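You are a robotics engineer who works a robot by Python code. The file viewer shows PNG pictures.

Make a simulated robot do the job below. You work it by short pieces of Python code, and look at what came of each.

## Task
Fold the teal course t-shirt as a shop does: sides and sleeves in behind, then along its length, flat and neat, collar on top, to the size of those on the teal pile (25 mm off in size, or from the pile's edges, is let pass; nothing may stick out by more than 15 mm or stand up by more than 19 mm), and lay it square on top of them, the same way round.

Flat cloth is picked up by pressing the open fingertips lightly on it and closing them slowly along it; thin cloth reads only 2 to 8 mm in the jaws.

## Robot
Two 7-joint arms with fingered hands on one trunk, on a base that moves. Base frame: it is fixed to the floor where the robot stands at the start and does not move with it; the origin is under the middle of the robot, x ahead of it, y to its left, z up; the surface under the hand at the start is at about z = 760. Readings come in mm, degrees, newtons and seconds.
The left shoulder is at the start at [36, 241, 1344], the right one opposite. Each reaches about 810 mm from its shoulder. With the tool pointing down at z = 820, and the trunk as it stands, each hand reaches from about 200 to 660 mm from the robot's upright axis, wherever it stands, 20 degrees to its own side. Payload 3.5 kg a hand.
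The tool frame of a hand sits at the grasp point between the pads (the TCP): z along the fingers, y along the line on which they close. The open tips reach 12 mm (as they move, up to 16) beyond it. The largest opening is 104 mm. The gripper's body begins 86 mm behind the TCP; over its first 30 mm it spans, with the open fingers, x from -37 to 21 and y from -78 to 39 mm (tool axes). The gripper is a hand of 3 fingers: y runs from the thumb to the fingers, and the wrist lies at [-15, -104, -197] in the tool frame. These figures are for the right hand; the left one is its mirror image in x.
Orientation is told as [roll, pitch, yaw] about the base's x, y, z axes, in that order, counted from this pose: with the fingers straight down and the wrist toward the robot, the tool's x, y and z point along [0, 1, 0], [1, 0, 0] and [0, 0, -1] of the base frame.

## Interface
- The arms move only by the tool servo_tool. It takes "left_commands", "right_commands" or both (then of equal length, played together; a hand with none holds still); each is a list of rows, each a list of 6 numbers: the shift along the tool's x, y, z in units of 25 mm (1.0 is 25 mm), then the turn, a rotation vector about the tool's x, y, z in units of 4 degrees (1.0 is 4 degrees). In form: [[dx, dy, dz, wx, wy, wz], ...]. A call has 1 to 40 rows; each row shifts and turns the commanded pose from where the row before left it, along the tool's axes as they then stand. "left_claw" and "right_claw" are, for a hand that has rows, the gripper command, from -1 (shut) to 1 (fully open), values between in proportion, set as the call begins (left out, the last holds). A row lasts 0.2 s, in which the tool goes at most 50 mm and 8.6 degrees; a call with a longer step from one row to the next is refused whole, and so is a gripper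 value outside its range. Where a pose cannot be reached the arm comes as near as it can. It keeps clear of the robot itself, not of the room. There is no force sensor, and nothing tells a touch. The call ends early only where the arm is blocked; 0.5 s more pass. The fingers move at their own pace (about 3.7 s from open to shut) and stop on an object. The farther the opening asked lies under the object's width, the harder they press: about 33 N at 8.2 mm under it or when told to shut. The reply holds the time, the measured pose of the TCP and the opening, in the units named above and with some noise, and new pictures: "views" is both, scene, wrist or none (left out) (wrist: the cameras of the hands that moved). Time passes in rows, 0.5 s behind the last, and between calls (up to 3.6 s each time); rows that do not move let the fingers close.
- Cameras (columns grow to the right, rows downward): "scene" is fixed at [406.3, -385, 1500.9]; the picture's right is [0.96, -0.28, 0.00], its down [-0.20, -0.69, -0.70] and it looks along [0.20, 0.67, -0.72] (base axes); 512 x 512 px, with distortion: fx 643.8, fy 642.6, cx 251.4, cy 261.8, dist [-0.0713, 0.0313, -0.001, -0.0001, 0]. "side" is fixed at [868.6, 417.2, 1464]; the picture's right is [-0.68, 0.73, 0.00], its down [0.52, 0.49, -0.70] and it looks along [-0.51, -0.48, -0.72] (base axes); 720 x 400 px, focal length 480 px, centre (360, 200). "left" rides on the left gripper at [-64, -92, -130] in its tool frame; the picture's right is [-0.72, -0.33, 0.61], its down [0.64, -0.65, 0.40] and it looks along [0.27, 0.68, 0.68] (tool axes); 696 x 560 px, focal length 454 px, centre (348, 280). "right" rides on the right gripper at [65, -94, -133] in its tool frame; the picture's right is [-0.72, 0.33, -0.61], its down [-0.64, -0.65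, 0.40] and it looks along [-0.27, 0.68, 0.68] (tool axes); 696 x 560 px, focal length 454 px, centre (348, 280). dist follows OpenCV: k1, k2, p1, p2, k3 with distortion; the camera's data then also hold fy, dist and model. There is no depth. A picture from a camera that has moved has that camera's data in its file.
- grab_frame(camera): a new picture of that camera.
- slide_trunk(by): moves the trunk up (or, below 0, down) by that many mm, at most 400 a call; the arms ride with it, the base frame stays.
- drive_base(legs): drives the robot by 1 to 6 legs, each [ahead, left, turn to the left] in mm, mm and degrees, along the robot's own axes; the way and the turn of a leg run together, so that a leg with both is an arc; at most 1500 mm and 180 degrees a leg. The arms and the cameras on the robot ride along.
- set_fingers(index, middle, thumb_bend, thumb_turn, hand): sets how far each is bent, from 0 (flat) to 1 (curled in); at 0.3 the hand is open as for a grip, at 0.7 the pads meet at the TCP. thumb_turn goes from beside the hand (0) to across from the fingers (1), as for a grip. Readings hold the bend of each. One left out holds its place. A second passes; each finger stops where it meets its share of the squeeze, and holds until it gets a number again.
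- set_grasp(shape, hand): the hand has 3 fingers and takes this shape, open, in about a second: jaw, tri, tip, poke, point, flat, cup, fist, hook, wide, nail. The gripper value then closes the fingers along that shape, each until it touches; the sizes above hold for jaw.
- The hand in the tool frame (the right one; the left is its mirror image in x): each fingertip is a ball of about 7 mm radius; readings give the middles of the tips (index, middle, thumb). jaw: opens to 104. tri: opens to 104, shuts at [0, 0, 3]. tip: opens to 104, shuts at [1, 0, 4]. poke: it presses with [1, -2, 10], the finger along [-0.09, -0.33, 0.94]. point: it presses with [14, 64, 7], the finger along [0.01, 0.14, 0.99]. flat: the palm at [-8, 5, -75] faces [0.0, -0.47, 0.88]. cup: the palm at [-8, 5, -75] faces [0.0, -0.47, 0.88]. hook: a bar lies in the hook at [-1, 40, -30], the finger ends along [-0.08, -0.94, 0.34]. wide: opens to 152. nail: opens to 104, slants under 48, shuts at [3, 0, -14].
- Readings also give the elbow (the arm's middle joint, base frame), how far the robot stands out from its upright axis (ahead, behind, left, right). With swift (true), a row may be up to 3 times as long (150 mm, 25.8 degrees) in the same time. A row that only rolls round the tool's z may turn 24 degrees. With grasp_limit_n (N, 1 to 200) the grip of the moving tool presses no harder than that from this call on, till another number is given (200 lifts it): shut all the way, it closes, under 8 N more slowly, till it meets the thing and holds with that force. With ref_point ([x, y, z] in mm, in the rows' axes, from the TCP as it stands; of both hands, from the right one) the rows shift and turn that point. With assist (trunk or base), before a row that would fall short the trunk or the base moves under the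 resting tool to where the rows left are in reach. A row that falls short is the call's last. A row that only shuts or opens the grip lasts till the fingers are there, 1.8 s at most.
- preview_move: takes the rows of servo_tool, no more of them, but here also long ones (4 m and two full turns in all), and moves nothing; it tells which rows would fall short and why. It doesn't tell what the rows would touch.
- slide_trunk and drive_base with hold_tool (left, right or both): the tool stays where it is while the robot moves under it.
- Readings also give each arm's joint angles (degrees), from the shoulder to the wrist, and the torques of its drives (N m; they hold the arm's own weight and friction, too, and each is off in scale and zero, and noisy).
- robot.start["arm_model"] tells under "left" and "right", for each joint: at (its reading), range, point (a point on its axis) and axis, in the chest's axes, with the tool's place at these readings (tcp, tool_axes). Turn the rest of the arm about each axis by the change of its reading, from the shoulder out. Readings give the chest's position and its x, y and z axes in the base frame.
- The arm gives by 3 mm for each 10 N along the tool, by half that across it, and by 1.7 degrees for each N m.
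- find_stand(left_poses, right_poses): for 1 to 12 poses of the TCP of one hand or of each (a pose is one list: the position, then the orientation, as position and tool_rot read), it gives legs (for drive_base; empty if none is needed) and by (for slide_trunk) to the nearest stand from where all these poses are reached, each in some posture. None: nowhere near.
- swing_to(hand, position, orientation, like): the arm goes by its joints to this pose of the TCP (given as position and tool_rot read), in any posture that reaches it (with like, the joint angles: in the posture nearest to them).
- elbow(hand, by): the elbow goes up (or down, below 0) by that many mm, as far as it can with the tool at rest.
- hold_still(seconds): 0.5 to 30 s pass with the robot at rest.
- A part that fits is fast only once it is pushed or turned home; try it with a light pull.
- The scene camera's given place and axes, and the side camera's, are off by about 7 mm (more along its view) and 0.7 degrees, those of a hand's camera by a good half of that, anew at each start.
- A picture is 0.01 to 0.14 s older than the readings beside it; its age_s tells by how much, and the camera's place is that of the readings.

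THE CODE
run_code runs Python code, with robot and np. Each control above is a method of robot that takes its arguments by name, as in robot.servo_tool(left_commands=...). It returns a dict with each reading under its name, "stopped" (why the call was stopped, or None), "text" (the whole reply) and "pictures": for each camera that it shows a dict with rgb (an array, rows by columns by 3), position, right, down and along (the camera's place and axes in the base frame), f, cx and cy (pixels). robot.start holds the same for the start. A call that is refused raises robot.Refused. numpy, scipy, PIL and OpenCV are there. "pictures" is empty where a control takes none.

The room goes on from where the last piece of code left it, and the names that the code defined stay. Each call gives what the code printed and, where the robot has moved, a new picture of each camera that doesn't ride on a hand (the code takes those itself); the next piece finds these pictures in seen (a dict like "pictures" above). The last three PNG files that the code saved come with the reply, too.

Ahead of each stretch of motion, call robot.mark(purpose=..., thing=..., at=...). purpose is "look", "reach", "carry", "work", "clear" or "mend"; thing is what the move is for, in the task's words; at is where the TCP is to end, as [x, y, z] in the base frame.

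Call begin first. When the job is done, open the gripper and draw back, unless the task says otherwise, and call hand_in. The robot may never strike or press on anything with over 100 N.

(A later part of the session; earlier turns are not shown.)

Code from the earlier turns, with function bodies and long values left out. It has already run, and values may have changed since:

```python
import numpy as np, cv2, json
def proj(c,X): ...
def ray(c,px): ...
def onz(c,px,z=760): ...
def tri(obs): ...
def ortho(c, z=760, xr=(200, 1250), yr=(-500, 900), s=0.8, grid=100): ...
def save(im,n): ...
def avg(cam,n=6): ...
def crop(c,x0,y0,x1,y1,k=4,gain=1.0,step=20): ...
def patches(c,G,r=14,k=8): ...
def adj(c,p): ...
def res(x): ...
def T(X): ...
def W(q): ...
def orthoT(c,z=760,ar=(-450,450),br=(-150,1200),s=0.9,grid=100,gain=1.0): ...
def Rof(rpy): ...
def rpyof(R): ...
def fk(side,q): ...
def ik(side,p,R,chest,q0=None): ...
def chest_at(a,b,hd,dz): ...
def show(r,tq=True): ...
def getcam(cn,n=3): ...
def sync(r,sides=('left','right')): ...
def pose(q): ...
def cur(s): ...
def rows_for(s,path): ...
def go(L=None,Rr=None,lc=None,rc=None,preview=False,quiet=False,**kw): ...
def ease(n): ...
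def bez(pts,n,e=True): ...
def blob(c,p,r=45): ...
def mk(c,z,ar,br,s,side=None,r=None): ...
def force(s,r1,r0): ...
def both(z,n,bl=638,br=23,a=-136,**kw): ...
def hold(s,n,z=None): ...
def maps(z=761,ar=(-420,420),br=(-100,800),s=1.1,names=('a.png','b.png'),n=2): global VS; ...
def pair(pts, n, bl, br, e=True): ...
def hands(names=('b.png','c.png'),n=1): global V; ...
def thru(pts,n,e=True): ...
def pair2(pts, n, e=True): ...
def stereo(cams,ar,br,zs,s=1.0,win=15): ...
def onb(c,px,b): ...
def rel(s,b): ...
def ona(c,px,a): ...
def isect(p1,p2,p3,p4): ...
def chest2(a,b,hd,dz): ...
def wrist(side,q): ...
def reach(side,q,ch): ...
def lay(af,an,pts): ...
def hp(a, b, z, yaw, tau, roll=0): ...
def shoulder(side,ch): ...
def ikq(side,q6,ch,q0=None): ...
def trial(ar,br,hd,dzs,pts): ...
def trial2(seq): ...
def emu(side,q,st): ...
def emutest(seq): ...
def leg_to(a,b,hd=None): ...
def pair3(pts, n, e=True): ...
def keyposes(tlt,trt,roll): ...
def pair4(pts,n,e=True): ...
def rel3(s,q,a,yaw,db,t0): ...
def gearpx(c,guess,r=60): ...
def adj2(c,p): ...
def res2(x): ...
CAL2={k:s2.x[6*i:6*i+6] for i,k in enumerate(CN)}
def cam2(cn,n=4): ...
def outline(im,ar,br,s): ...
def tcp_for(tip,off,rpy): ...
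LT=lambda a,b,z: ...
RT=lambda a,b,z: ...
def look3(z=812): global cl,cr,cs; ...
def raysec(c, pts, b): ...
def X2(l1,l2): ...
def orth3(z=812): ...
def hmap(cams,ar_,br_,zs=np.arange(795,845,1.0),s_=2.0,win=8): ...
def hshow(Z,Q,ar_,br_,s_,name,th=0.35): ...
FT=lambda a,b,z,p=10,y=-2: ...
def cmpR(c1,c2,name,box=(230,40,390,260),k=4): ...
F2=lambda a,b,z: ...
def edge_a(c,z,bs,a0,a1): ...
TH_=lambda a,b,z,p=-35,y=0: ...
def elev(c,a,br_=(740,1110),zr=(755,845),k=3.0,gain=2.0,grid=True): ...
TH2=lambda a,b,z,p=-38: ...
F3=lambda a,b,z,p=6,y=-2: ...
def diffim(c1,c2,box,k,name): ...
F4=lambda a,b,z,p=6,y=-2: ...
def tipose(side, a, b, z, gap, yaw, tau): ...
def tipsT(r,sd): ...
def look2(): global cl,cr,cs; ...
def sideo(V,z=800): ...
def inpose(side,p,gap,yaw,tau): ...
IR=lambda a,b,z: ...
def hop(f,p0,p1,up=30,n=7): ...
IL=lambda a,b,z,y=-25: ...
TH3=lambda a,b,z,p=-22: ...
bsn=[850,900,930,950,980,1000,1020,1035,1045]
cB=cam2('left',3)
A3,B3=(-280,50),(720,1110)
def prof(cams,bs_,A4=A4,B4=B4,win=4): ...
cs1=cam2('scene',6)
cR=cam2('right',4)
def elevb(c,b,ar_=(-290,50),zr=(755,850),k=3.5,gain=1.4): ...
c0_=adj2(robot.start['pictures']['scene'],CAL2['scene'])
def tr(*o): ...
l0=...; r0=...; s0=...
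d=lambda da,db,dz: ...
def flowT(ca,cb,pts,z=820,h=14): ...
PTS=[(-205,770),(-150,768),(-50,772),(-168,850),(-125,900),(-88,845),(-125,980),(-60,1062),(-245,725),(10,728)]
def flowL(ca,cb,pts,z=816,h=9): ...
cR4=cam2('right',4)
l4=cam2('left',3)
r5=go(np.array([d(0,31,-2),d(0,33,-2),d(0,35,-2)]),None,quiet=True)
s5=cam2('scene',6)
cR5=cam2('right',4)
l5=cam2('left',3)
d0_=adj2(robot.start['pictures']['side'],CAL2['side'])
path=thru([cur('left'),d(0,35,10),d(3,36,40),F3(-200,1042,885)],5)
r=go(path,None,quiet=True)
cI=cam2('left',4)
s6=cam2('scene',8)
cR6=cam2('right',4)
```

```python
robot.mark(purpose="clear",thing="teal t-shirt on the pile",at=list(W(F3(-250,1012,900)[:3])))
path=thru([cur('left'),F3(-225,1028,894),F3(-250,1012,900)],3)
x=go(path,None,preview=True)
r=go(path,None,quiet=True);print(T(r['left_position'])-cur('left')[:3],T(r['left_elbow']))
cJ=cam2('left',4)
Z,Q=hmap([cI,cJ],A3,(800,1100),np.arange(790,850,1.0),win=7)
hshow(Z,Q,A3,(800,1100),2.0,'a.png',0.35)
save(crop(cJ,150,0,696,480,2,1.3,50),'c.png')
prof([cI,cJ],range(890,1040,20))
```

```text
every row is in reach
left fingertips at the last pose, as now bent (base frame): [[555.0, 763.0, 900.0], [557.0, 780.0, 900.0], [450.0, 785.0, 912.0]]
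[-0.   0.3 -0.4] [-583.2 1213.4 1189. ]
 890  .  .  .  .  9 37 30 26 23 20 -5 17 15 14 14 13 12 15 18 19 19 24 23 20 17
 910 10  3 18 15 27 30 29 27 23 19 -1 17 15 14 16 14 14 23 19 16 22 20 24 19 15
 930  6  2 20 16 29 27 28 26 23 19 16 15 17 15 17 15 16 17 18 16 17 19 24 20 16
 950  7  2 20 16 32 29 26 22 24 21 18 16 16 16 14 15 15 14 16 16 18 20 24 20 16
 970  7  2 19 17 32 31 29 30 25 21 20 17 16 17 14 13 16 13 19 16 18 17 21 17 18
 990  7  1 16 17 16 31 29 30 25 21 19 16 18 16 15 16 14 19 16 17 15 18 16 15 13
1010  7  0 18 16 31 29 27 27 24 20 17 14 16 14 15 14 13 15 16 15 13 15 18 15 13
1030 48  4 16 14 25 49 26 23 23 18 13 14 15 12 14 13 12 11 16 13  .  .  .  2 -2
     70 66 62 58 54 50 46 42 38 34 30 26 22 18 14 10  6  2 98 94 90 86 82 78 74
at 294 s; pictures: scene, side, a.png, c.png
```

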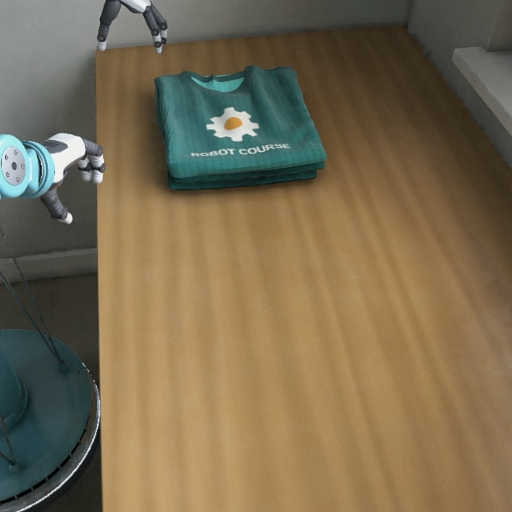

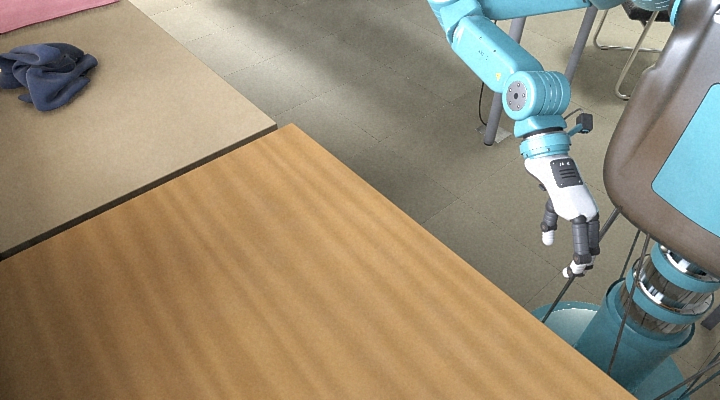

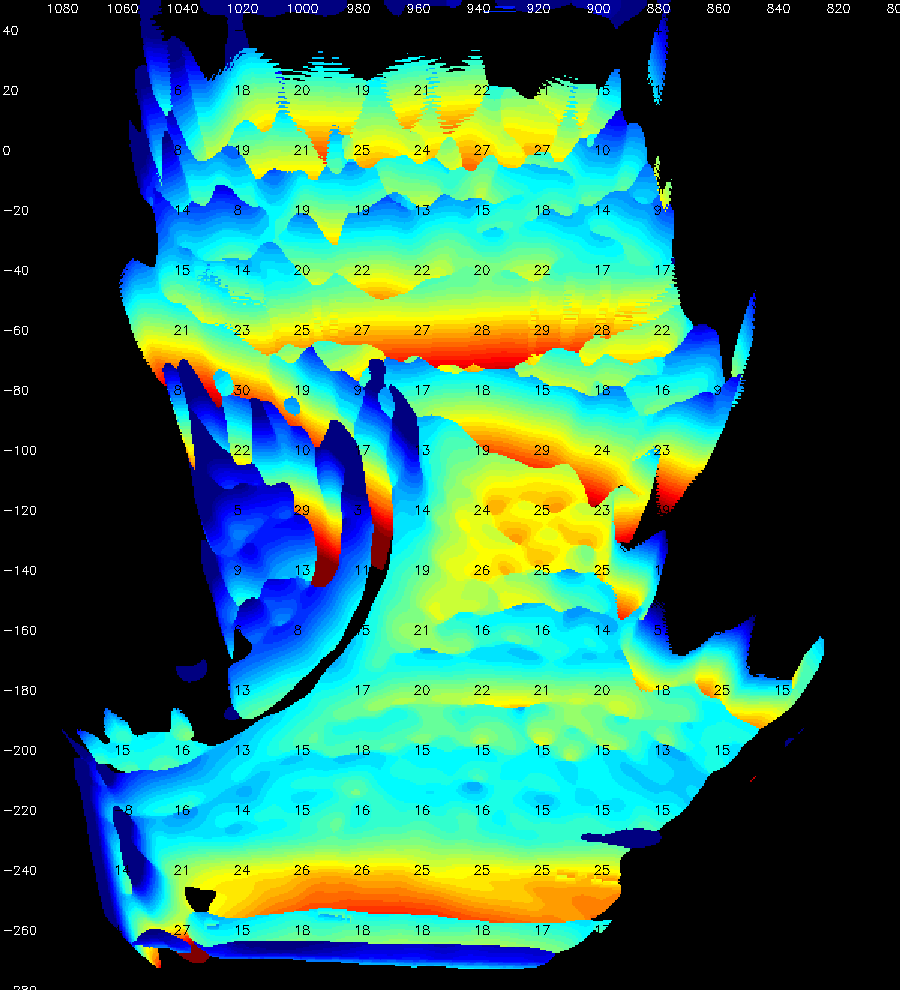

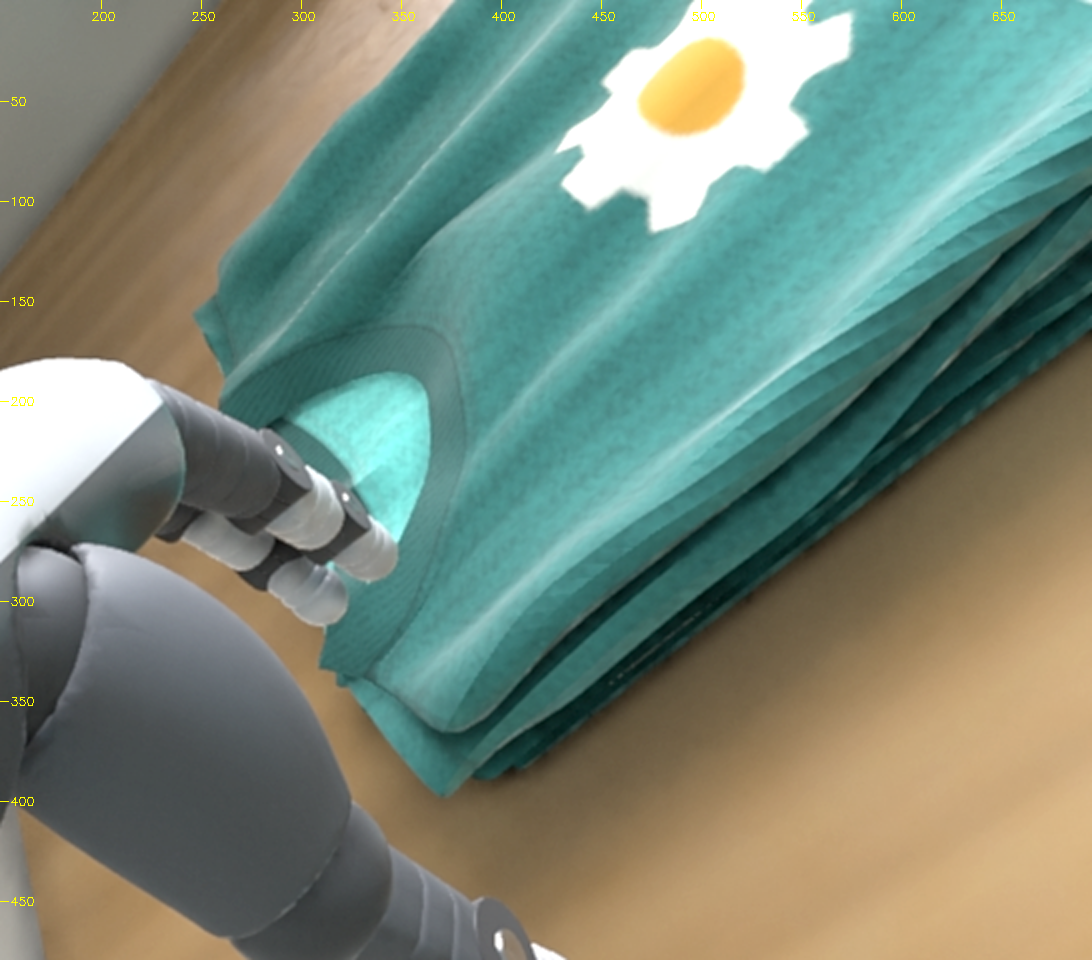

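```python
save(np.hstack([crop(cI,340,320,470,450,4,1.5,10),crop(cJ,290,290,420,420,4,1.5,10)]),'a.png')
save(np.hstack([crop(cI,255,100,385,290,4,1.5,10),crop(cJ,230,100,360,290,4,1.5,10)]),'b.png')
s7=cam2('scene',10)
save(np.vstack([crop(s7,148,58,308,100,7,2.0,10),crop(cR6,255,85,415,190,7,1.4,10)]),'c.png')
```

```text
at 294 s; pictures: a.png, b.png, c.png
```

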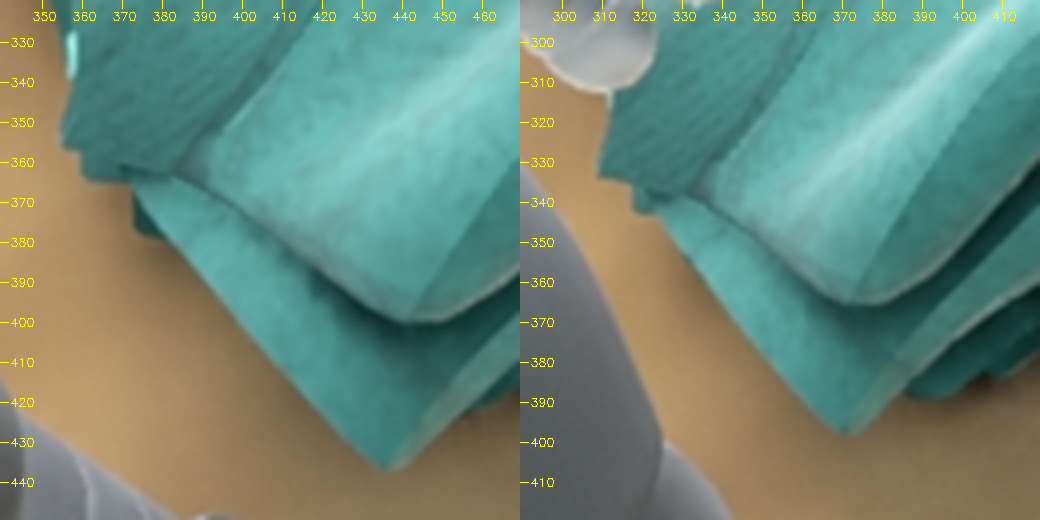

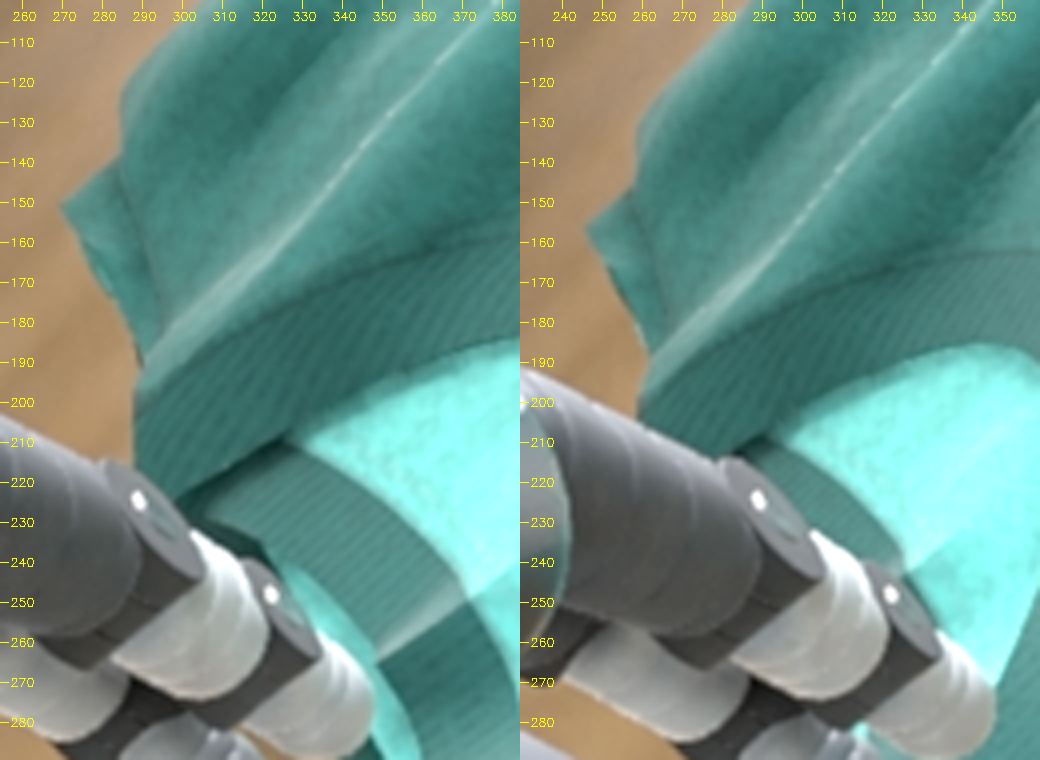

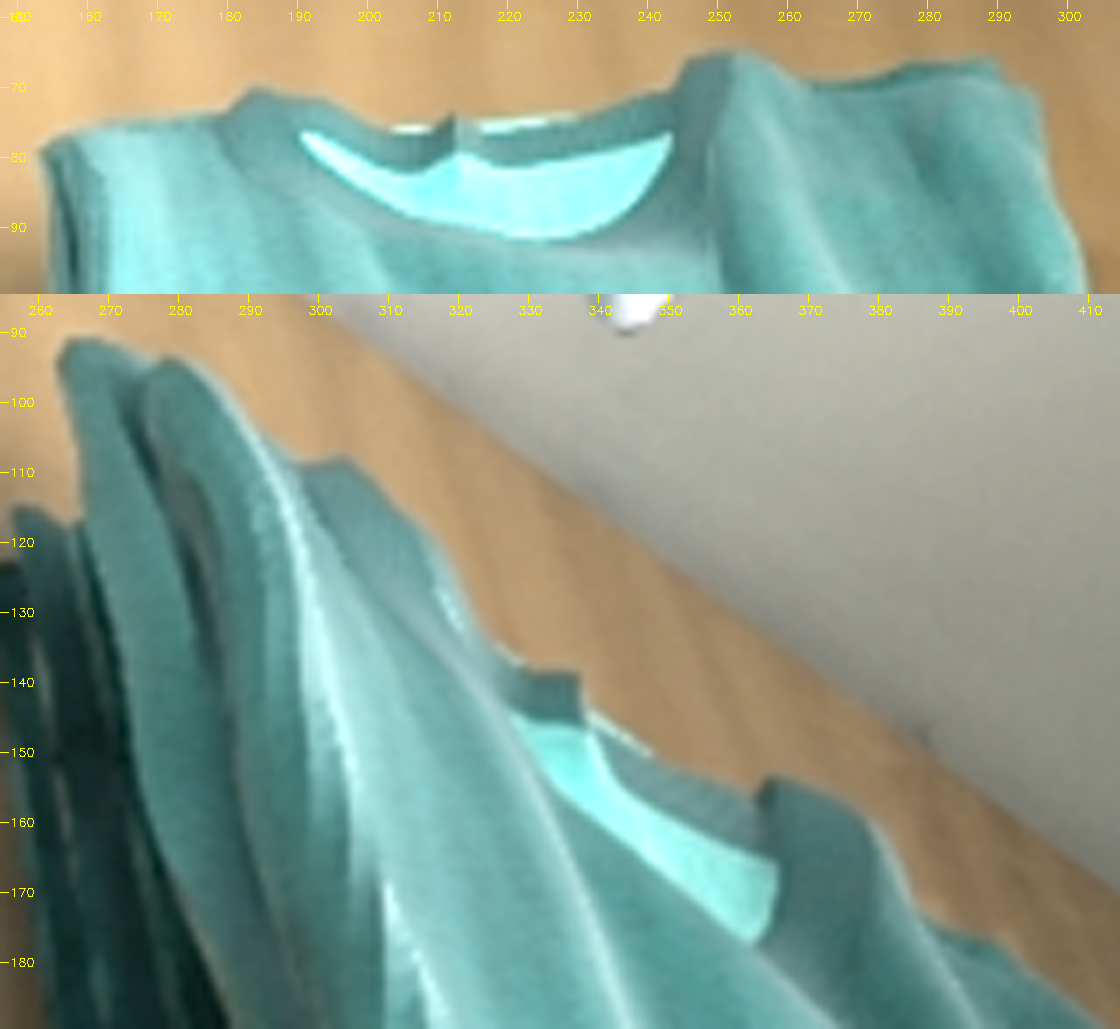

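```python
def pr(n,*o):
    X,e=tri([(c,np.array(p,float)) for c,p in o]);print(n,T(X).round(1),np.array(e).tolist())
pr('near tip',(cI,(354.5,356)),(cJ,(309,333.5)))
pr('near tip',(cI,(354.5,356)),(cJ,(309,333.5)),(s7,(184,70)),(cR6,(303.5,108)))
pr('near base',(cI,(382,363)),(cJ,(332,338)))
pr('near shoulder',(cI,(440.5,399.5)),(cJ,(372,365.5)))
pr('near hem',(cI,(436,437)),(cJ,(371.5,398)))
pr('far hem',(cI,(269.5,151)),(cJ,(245.7,157)))
pr('far hem',(cI,(269.5,151)),(cJ,(245.7,157)),(s7,(289,66.3)))
pr('far shoulder',(cI,(284.5,124)),(cJ,(258,136)),(s7,(295,70.8)))
pr('far tip',(s7,(245.5,66)),(cR6,(364,153.5)))
pr('kink',(s7,(212.3,73.8)),(cR6,(337,138.8)),(cI,(348,265)))
pr('gear1',(cI,(556.5,99.5)),(cJ,(475,116)))
pr('gear2',(cI,(517.5,87)),(cJ,(444.5,104.5)))
pr('gear3',(cI,(498.5,73)),(cJ,(430,91.5)))
pr('gear4',(cI,(492,55)),(cJ,(427.5,76)))
pr('gear5',(cI,(661,37)),(cJ,(554,65)))
```

```text
near tip [-197.4 1075.1  810.8] [[0.2, -0.4], [-0.2, 0.3]]
near tip [-198.2 1074.4  813.1] [[-0.5, -0.9], [-1.0, -0.3], [-0.4, 0.2], [-0.2, 0.3]]
near base [-210.4 1063.4  805.1] [[0.4, -1.0], [-0.4, 0.8]]
near shoulder [-256.1 1041.1  819.3] [[0.2, -0.4], [-0.2, 0.3]]
near hem [-264.2 1059.8  801.7] [[0.3, -0.6], [-0.3, 0.5]]
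far hem [  23.2 1050.4  812.4] [[0.0, 0.1], [-0.0, -0.1]]
far hem [  22.9 1050.4  813.1] [[-0.4, -0.1], [-0.5, -0.3], [-0.2, 0.4]]
far shoulder [  29.9 1025.5  815.2] [[-1.1, 1.5], [-0.2, -1.9], [-0.3, 0.6]]
far tip [ -66.  1074.8  809.5] [[0.0, 0.1], [0.1, -0.2]]
kink [-141.3 1045.7  814.6] [[-0.2, 0.1], [-0.3, 0.1], [-0.8, -0.9]]
gear1 [-160.5  887.6  815.3] [[-0.0, 0.0], [-0.0, -0.1]]
gear2 [-138.8  895.5  822. ] [[-0.0, -0.2], [-0.0, 0.1]]
gear3 [-122.2  895.5  825. ] [[-0.1, -0.6], [0.1, 0.5]]
gear4 [-101.5  886.7  819.6] [[-0.0, -0.2], [-0.0, 0.1]]
gear5 [-179.1  837.2  818.3] [[-0.0, -0.3], [-0.0, 0.2]]
at 294 s; pictures: none, as the robot has not moved
```

```python
save(np.hstack([crop(l5,185,80,285,220,6,1.6,10),crop(cB,250,130,350,270,6,1.6,10)]),'a.png')
save(crop(cI,270,190,400,370,6,1.6,10),'b.png')
save(outline(orthoT(s7,806,(-320,100),(680,1160),2.4,50,1.6),(-320,100),(680,1160),2.4),'c.png')
```

```text
at 294 s; pictures: a.png, b.png, c.png
```

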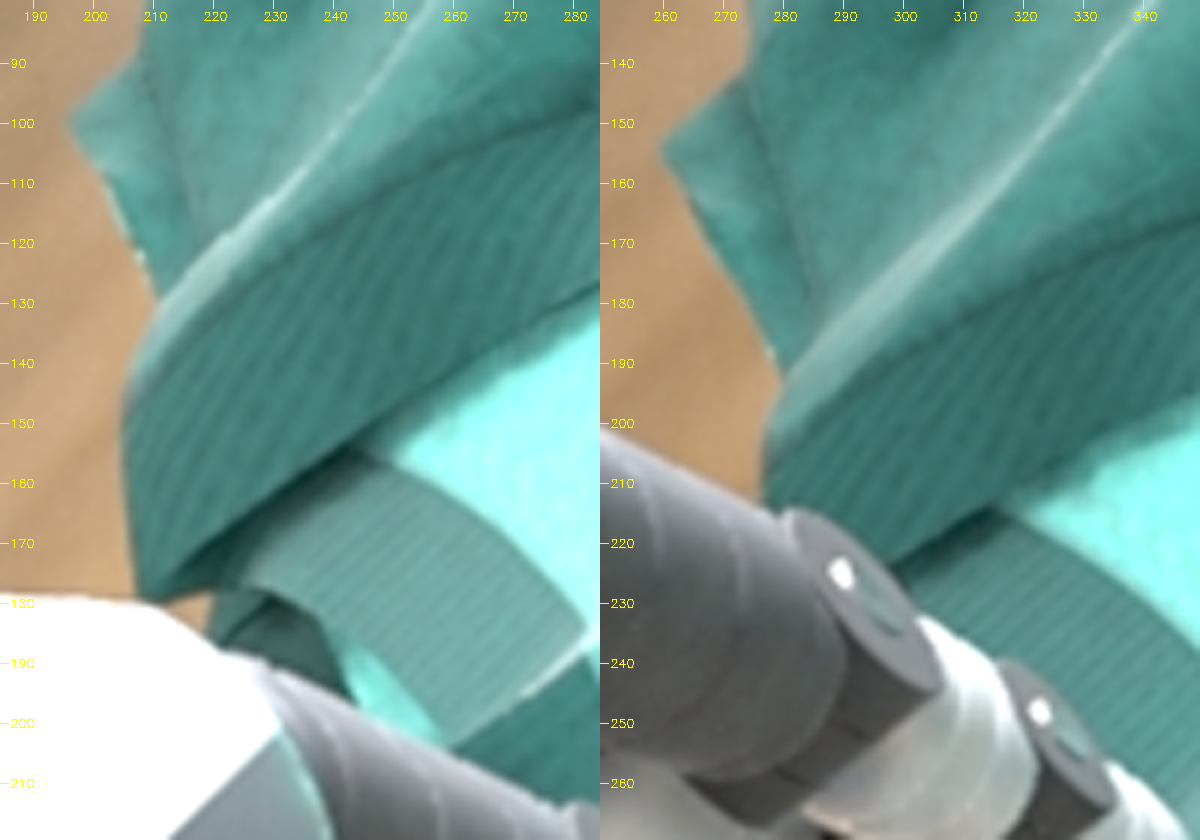

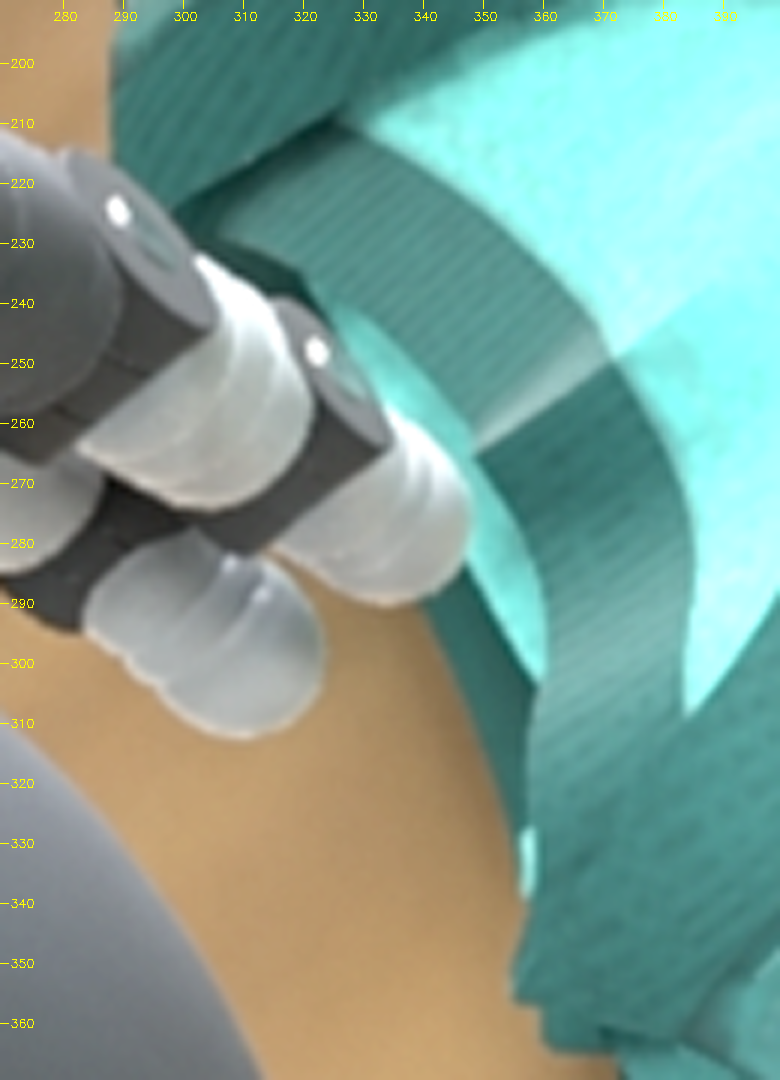

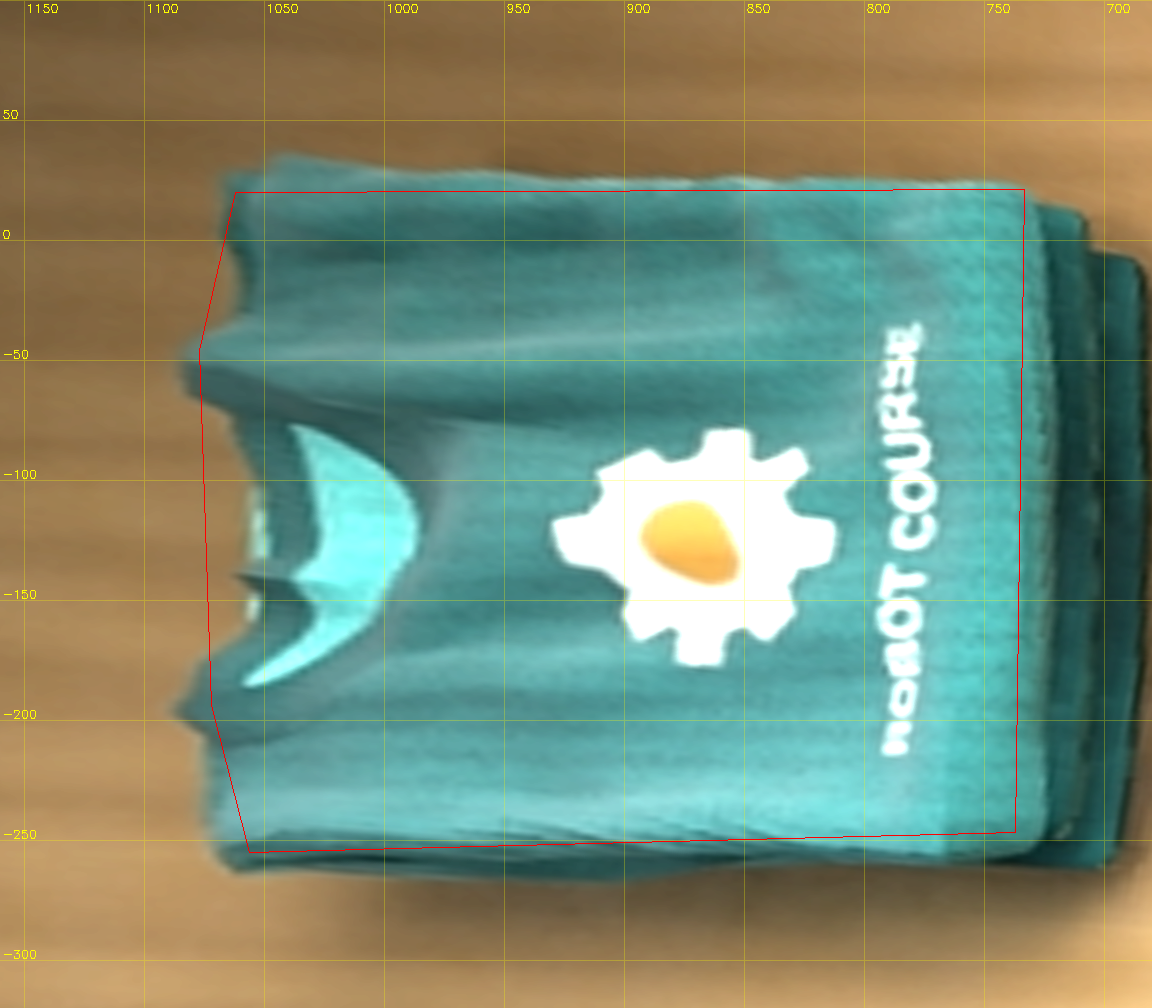

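```python
pr('far tip',(l5,(207.5,179.5)),(s7,(245.5,66)),(cR6,(364,153.5)))
pr('far tip',(l5,(207.5,179.5)),(s7,(245,67.5)))
pr('far base',(l5,(205,149)),(cI,(288,202)),(s7,(252,64.8)))
def onz(c,px,z):
    dd=ray(c,np.array(px,float));p=np.array(c['position']);return T(p+dd*(z-p[2])/dd[2])
def sil(c,px,sc,rows=(55,95)):
    # height at which the hand camera's edge point meets the scene camera's silhouette
    out=[]
    for z in np.arange(795,826,0.5):
        P=onz(c,px,z);u=proj(sc,W(P[None]))[0]
        col=cv2.remap(sc['rgb'].astype(np.float32),np.full((1,160),u[0],np.float32),np.arange(rows[0],rows[1],0.25,dtype=np.float32)[None],cv2.INTER_LINEAR)[0]
        f=col[:,0]-0.75*col[:,1];mid=(f[:12].mean()+f[-40:].mean())/2
        v=rows[0]+0.25*np.where(f<mid)[0][0];out.append((abs(v-u[1]),P))
    return min(out,key=lambda t:t[0])[1].round(1)
for px in ((430,430),(410,407),(395,389),(378,368),(358,333),(274,160),(281,173),(288,186)): print(px,sil(cI,px,s7))
for px in ((349,286),(359,301),(333,247)): print(px,[onz(cI,px,z).round(0) for z in (803,807)])
```

```text
far tip [ -66.8 1073.2  809.5] [[-1.8, -0.5], [-0.2, 0.5], [0.0, 0.2]]
far tip [ -67.5 1072.4  808.2] [[0.7, 0.2], [0.1, -0.2]]
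far base [ -55.3 1058.1  819.5] [[-1.0, -0.8], [-0.4, 0.3], [-0.1, 0.5]]
(430, 430) [-262.8 1057.4  812. ]
(410, 407) [-246.2 1060.4  812. ]
(395, 389) [-232.6 1062.5  812.5]
(378, 368) [-214.3 1065.8  810.5]
(358, 333) [-189.1 1063.9  815. ]
(274, 160) [   3.9 1050.3  815.5]
(281, 173) [ -10.3 1052.6  811. ]
(288, 186) [ -30.  1053.4  811. ]
(349, 286) [array([-147., 1057.,  803.]), array([-150., 1055.,  807.])]
(359, 301) [array([-163., 1056.,  803.]), array([-165., 1055.,  807.])]
(333, 247) [array([-109., 1051.,  803.]), array([-113., 1050.,  807.])]
at 294 s; pictures: none, as the robot has not moved
```

```python
robot.mark(purpose="work",thing="near crease of the teal t-shirt",at=list(W(F3(-245,978,823.5)[:3])))
path=np.vstack([bez([cur('left'),F3(-249,985,885),F3(-248,978,862),F3(-248,978,840)],4),[F3(-247,978,832),F3(-246,978,827),F3(-245,978,823.5),F3(-245,978,823.5)]])
x=go(path,None,preview=True)
if 'every row' in x['text']:
    r=go(path,None,quiet=True);print(tipsT(r,'left'),T(r['left_position'])-cur('left')[:3])
# preview the retreat
for end in (F3(-262,975,960),F3(-270,990,950,0),F3(-250,975,975,-5),F3(-280,1010,940,0)):
    pth=bez([cur('left'),F3(-245,978,870),end+np.array([15,0,-10,0,0,0]),end],8)
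    print(end.round(0));x=go(pth,None,preview=True)
```

```text
every row is in reach
left fingertips at the last pose, as now bent (base frame): [[555.0, 729.0, 823.0], [558.0, 745.0, 823.0], [451.0, 750.0, 836.0]]
[[-245.6  969.8  823.7]
 [-244.4  985.3  823.9]
 [-351.4  979.4  835.9]] [-1.  -0.3  0.2]
[-314.  974.  970.    0.    6.   -2.]
every row is in reach
left fingertips at the last pose, as now bent (base frame): [[539.0, 728.0, 960.0], [541.0, 745.0, 961.0], [434.0, 749.0, 973.0]]
[-322.  989.  954.    0.    0.   -2.]
every row is in reach
left fingertips at the last pose, as now bent (base frame): [[532.0, 743.0, 950.0], [535.0, 760.0, 951.0], [427.0, 765.0, 951.0]]
[-302.  974.  975.    0.   -5.   -2.]
every row is in reach
left fingertips at the last pose, as now bent (base frame): [[551.0, 726.0, 975.0], [553.0, 743.0, 976.0], [446.0, 748.0, 967.0]]
[-332. 1009.  944.    0.    0.   -2.]
every row is in reach
left fingertips at the last pose, as now bent (base frame): [[525.0, 765.0, 940.0], [527.0, 781.0, 941.0], [420.0, 786.0, 941.0]]
at 296 s; pictures: scene, side
```

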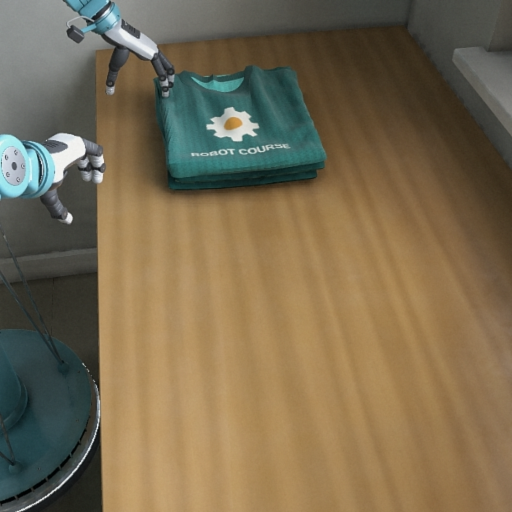

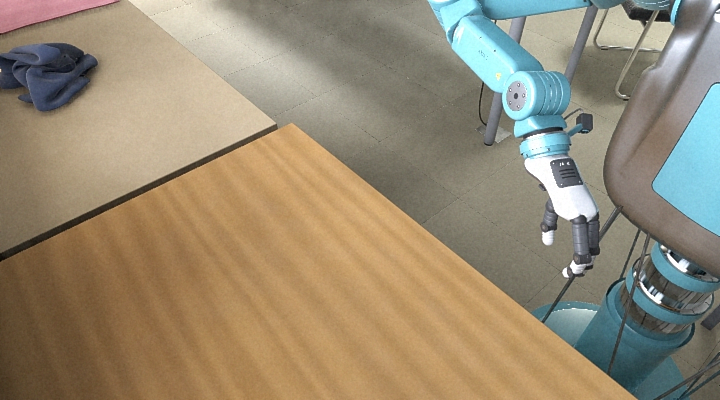

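```python
end=F3(-268,972,950)
robot.mark(purpose="clear",thing="teal t-shirt on the pile",at=list(W(end[:3])))
pr_=cur('right')
pl=bez([cur('left'),F3(-245,978,850),F3(-238,978,880),F3(-238,978,893)],5)
r=go(pl,np.array([pr_+np.array([-3,-2,2,0,0,0])*(i+1) for i in range(5)]),104,104,quiet=True)
print(T(r['left_position'])-cur('left')[:3],T(r['right_position'])-cur('right')[:3],T(r['left_elbow']))
cK=cam2('left',4)
pr_=cur('right')
pl=bez([cur('left'),F3(-245,977,915),F3(-260,974,940),end],5)
Rp=np.array([pr_+np.array([-1,-2,3,0,0,0])*(i+1) for i in range(5)])
x=go(pl,Rp,preview=True)
if 'every row' in x['text']:
    r=go(pl,Rp,104,104,quiet=True)
print(T(r['left_position']),T(r['right_position']),T(r['left_elbow']),r['left_finger_gap'],r['right_finger_gap'])
cL=cam2('left',4);s8=cam2('scene',10)
prof([cK,cL],range(790,1040,20))
print(edge_a(s8,795,[780,820]+bsn,-243,-280),edge_a(s8,815,[760,800,850,900,960,1000,1020],0,50))
Z,Q=hmap([cK,cL],A3,(720,1100),np.arange(790,850,1.0),win=7)
hshow(Z,Q,A3,(720,1100),2.0,'a.png',0.35)
save(crop(cL,150,0,696,480,2,1.3,50),'b.png')
save(crop(s8,140,55,340,200,5,1.6,20),'c.png')
```

```text
[ -2.4  -0.1 -20.9] [10.6  5.8 -7.4] [-547.5 1200.3 1170. ]
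right hand would fall short: row 2, 4 (row 2: joint 4 at its end (1 is at the shoulder); short by 5.0 mm and 0.0 degrees; the last pose is in reach with the trunk moved by 50.0 mm; with assist the robot looks for a place from which the rows are in reach)
left fingertips at the last pose, as now bent (base frame): [[532.0, 725.0, 929.0], [538.0, 742.0, 928.0], [421.0, 748.0, 943.0]]
right fingertips at the last pose, as now bent (base frame): [[382.0, 371.0, 953.0], [399.0, 365.0, 954.0], [322.0, 279.0, 925.0]]
[-291.9  976.9  881.9] [-394.3  555.3  927.5] [-547.5 1200.3 1170. ] 97.6 98.3
 790  .  .  .  . 20  6  0 -5 11  6  2 -2 21 16 23  4 -1 26 24 17 16 20 29 12 29
 810 14 10  3 -4 13  6 18 15 10  4  2 -3 34 29 24 34 29 24 19 25 21 23 19 15 11
 830 40 34 47 22 38 26 18 12 10  5  0 13 33 28 23 12  6 10  6 14 11 20 17 31  6
 850 40 34 27 20 12  5 -1 11  5  0 -5 24 43 37 32 28 23 19 14 15 11  7  5  2 -1
 870 18 30 44 40 34 28 22 18 12  6  0 -5 28 23 10  4  0 12 28 24 19 15 15 11  8
 890 10  2 20 14  7  0 19 23 16 10  5  0 32 27 21 15 11 12  2 -2 33 29 25 20 16
 910  6 27 20 13  6 -1 14  8  1 -5  9  5 19 40 35 30 48 44 40 36 31 27 24 34 31
 930  5 28 21 14 31 24 28 12  4 -2 13  7  1 48 44 37 36 46 41 37 33 28 24 13 33
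 950  7  0 22 15  9 27 21 16  9  3 -3 22 30 26 16 16 49 44 41 37 32 28 24 20  3
 970  7 -1 25 18 11 45 39 34 28 21 15  9  3 19 19 14  4 12  8 15 12 12 33 43 28
 990 22  0 24 17 11 44 38 33 28 23 30 24 22 17 10  9  7 14  9  4  0 -4  .  .  .
1010  9  1 19 13  7  1 -5 31 25 20 14  9  4 -1 47 45 40  8  3 -2  0  2 -3 -5 -5
1030  9  3 -3  9  3 -3 15  9  8 14 13 12 10 10 15 15 10  6  5 24 20 37 35 31  6
     70 66 62 58 54 50 46 42 38 34 30 26 22 18 14 10  6  2 98 94 90 86 82 78 74
[-259.2, -258.0, -258.5, -263.2, -267.0, -266.8, -265.2, -264.5, -263.5, -262.8, -262.5] [19.8, 22.0, 21.5, 21.5, 23.8, 27.2, 31.0]
at 299 s; pictures: scene, side, a.png, b.png, c.png
```

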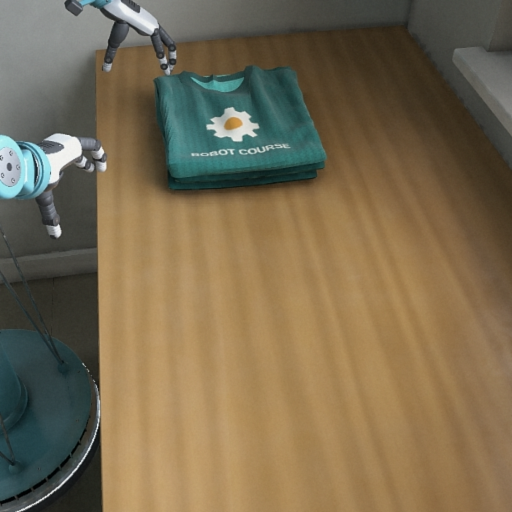

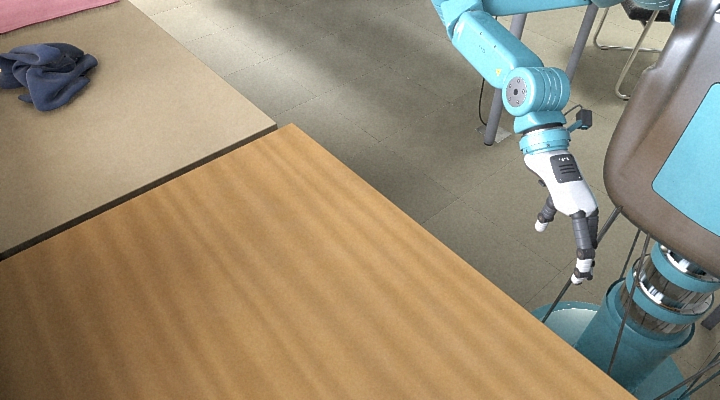

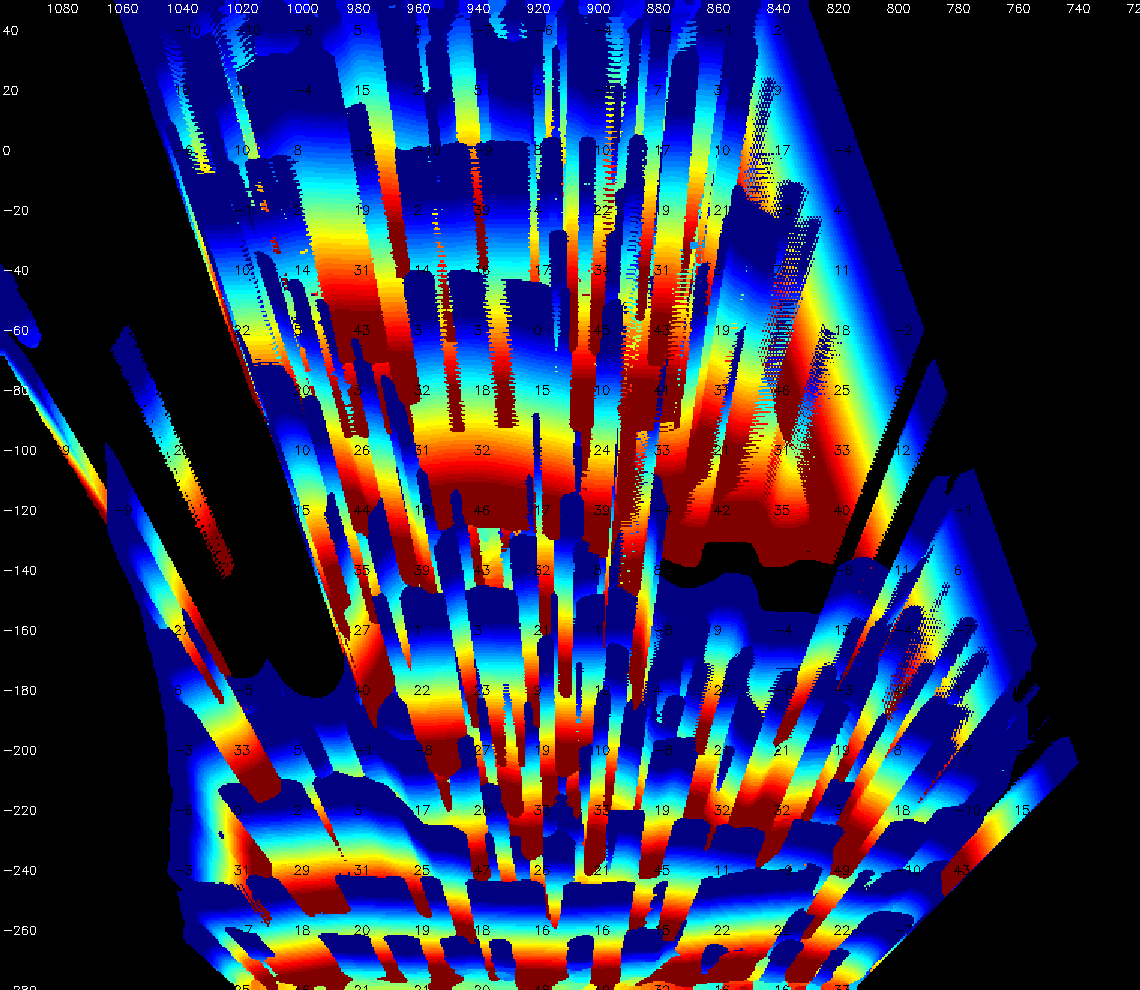

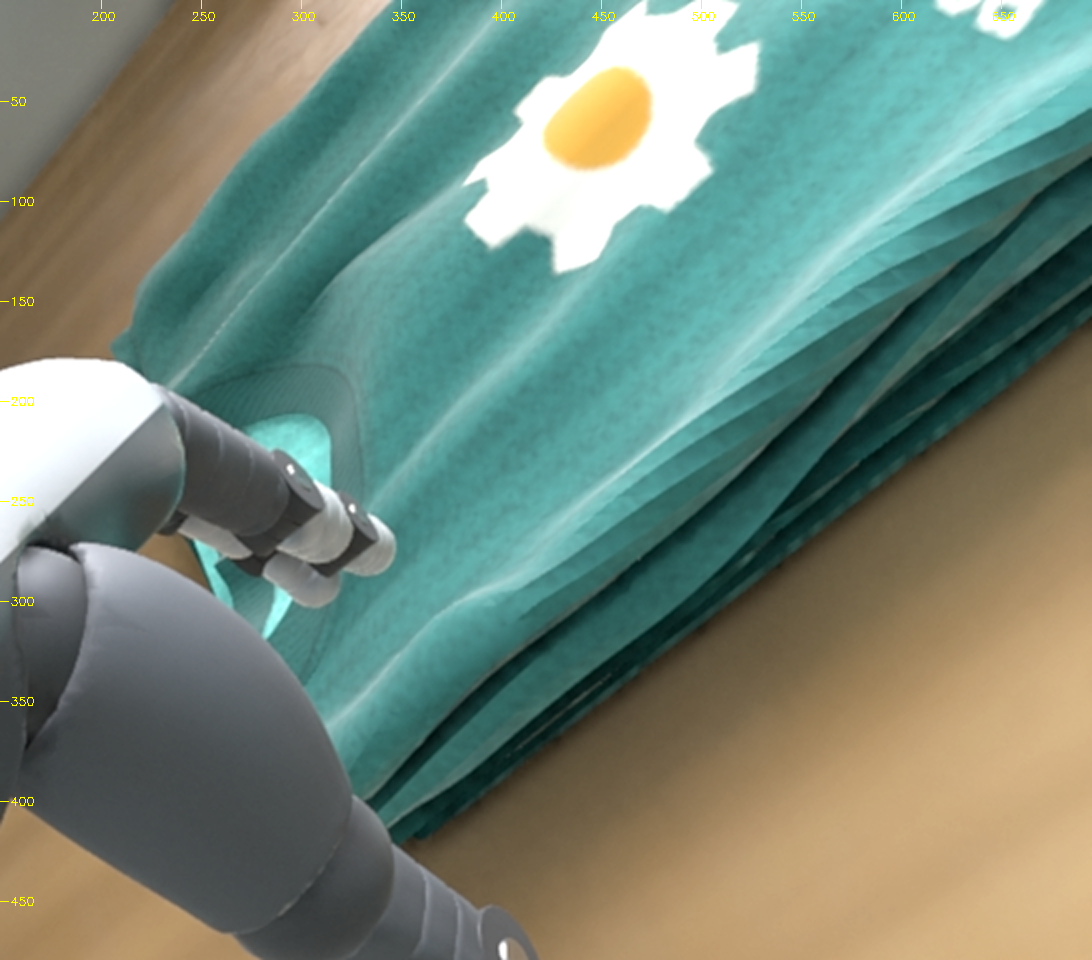

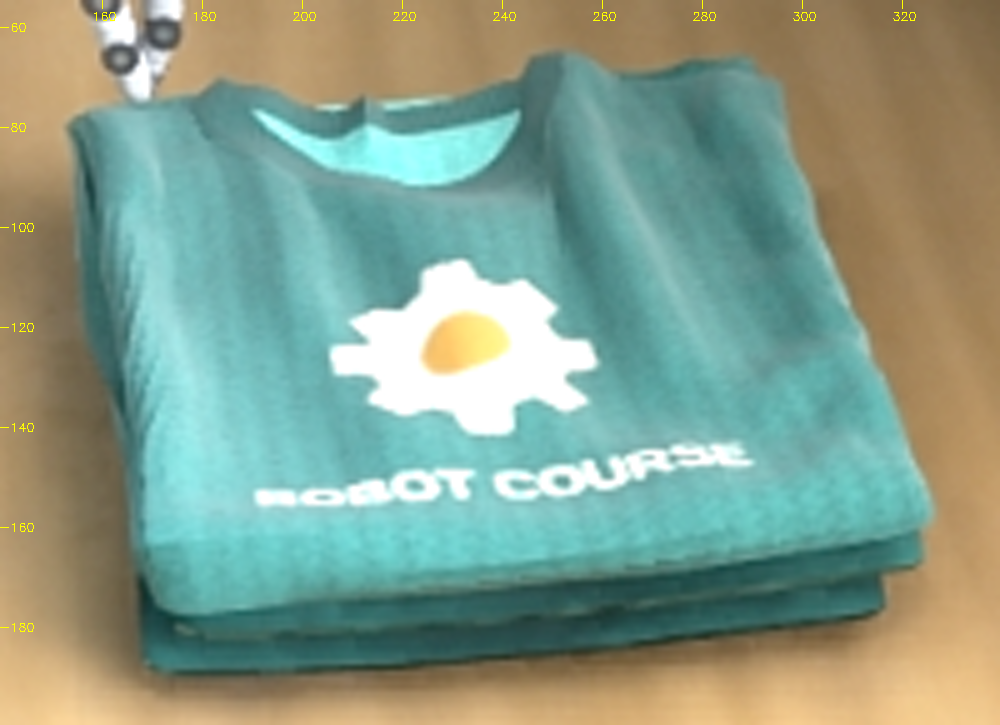

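```python
sync(r)
end=F3(-270,972,950)
robot.mark(purpose="clear",thing="teal t-shirt on the pile",at=list(W(end[:3])))
pl=bez([cur('left'),F3(-243,977,910),F3(-260,974,940),end],5)
x=go(pl,None,preview=True)
if 'every row' in x['text']:
    r=go(pl,None,104,None,quiet=True)
print(T(r['left_position']),T(r['right_position']),T(r['left_elbow']),r['left_finger_gap'],r['right_finger_gap'])
cM=cam2('left',4);s8=cam2('scene',10)
prof([cL,cM],range(790,1040,20))
print(edge_a(s8,795,[780,820]+bsn,-243,-280),edge_a(s8,815,[760,800,850,900,960,1000,1020],0,50))
Z,Q=hmap([cL,cM],A3,(720,1100),np.arange(790,850,1.0),win=7)
hshow(Z,Q,A3,(720,1100),2.0,'a.png',0.35)
save(crop(cM,150,0,696,480,2,1.3,50),'b.png')
save(crop(s8,140,55,340,200,5,1.6,20),'c.png')
```

```text
every row is in reach
left fingertips at the last pose, as now bent (base frame): [[533.0, 725.0, 950.0], [539.0, 742.0, 949.0], [421.0, 747.0, 964.0]]
[-321.8  970.9  959.4] [-394.   555.2  927.5] [-572.9 1211.5 1196. ] 97.6 98.3
 790  .  .  .  . 48 26 21 32 27 23 18 18 19 15 13 15 14 15 13 16 13 14 16 12 20
 810 15 10  3 -4 12 24 29 26 27 22 18 19 16 15 15 13 10 14 14 12 18 16 19 17 19
 830 -2 11 28 21 15 26 29 27 29 24 18 14 17 12 14 11 10 11 12 14 11 18 16 14 21
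 850 21 13  5 19 13 24 27 26 28 23 17 11 17 12 10 13 11  7 14 16 13  9 20 16 11
 870 18  9  2 17  9 28 23 19 26 21 15 10 15 12  9 13 10 12 17 15 14 19 15 17 16
 890 12  3 21 14  8 25 29 24 20 21 16 12 15 10 12 15 10  6 11 20 18 17 24 20 16
 910  7 -1 20 13 26 20 24 25 23 17 12 20 16 11 16 13  9 10 20 16 12 19 23 19 15
 930  5 -2 21 14 29 23 17 28 24 18 14 10  6 15 17 16 12 13 21 17 18 14 11 21 17
 950  6 -2 22 15  8 28 23 18 14 21 17 13  9 16 12 15 11 12 18 18 19 15 11 20 16
 970  8 -1 24 17 10  3 21 16 27 21 14  9  6 19 15 15 17 14 19 16 12 11 21 18 14
 990  7  0 23 17 10  4 28 25 27 22 18 21 19 17 14 14 12  8  4  0  .  .  .  .  .
1010 10  1 19 13  8 26 25 30 25 20 15 10 18 20 16 13 11 14 11  7  1  .  .  .  .
1030  2  2 -4  8  3 -1 14  . -5 16 12  6  0 10 11 13 11  9 14 20 19 15 12 10 10
     70 66 62 58 54 50 46 42 38 34 30 26 22 18 14 10  6  2 98 94 90 86 82 78 74
[-259.2, -258.2, -258.5, -263.5, -267.0, -266.8, -265.2, -264.5, -263.5, -263.0, -262.5] [19.8, 22.0, 21.5, 21.5, 24.0, 27.5, 30.8]
at 302 s; pictures: scene, side, a.png, b.png, c.png
```

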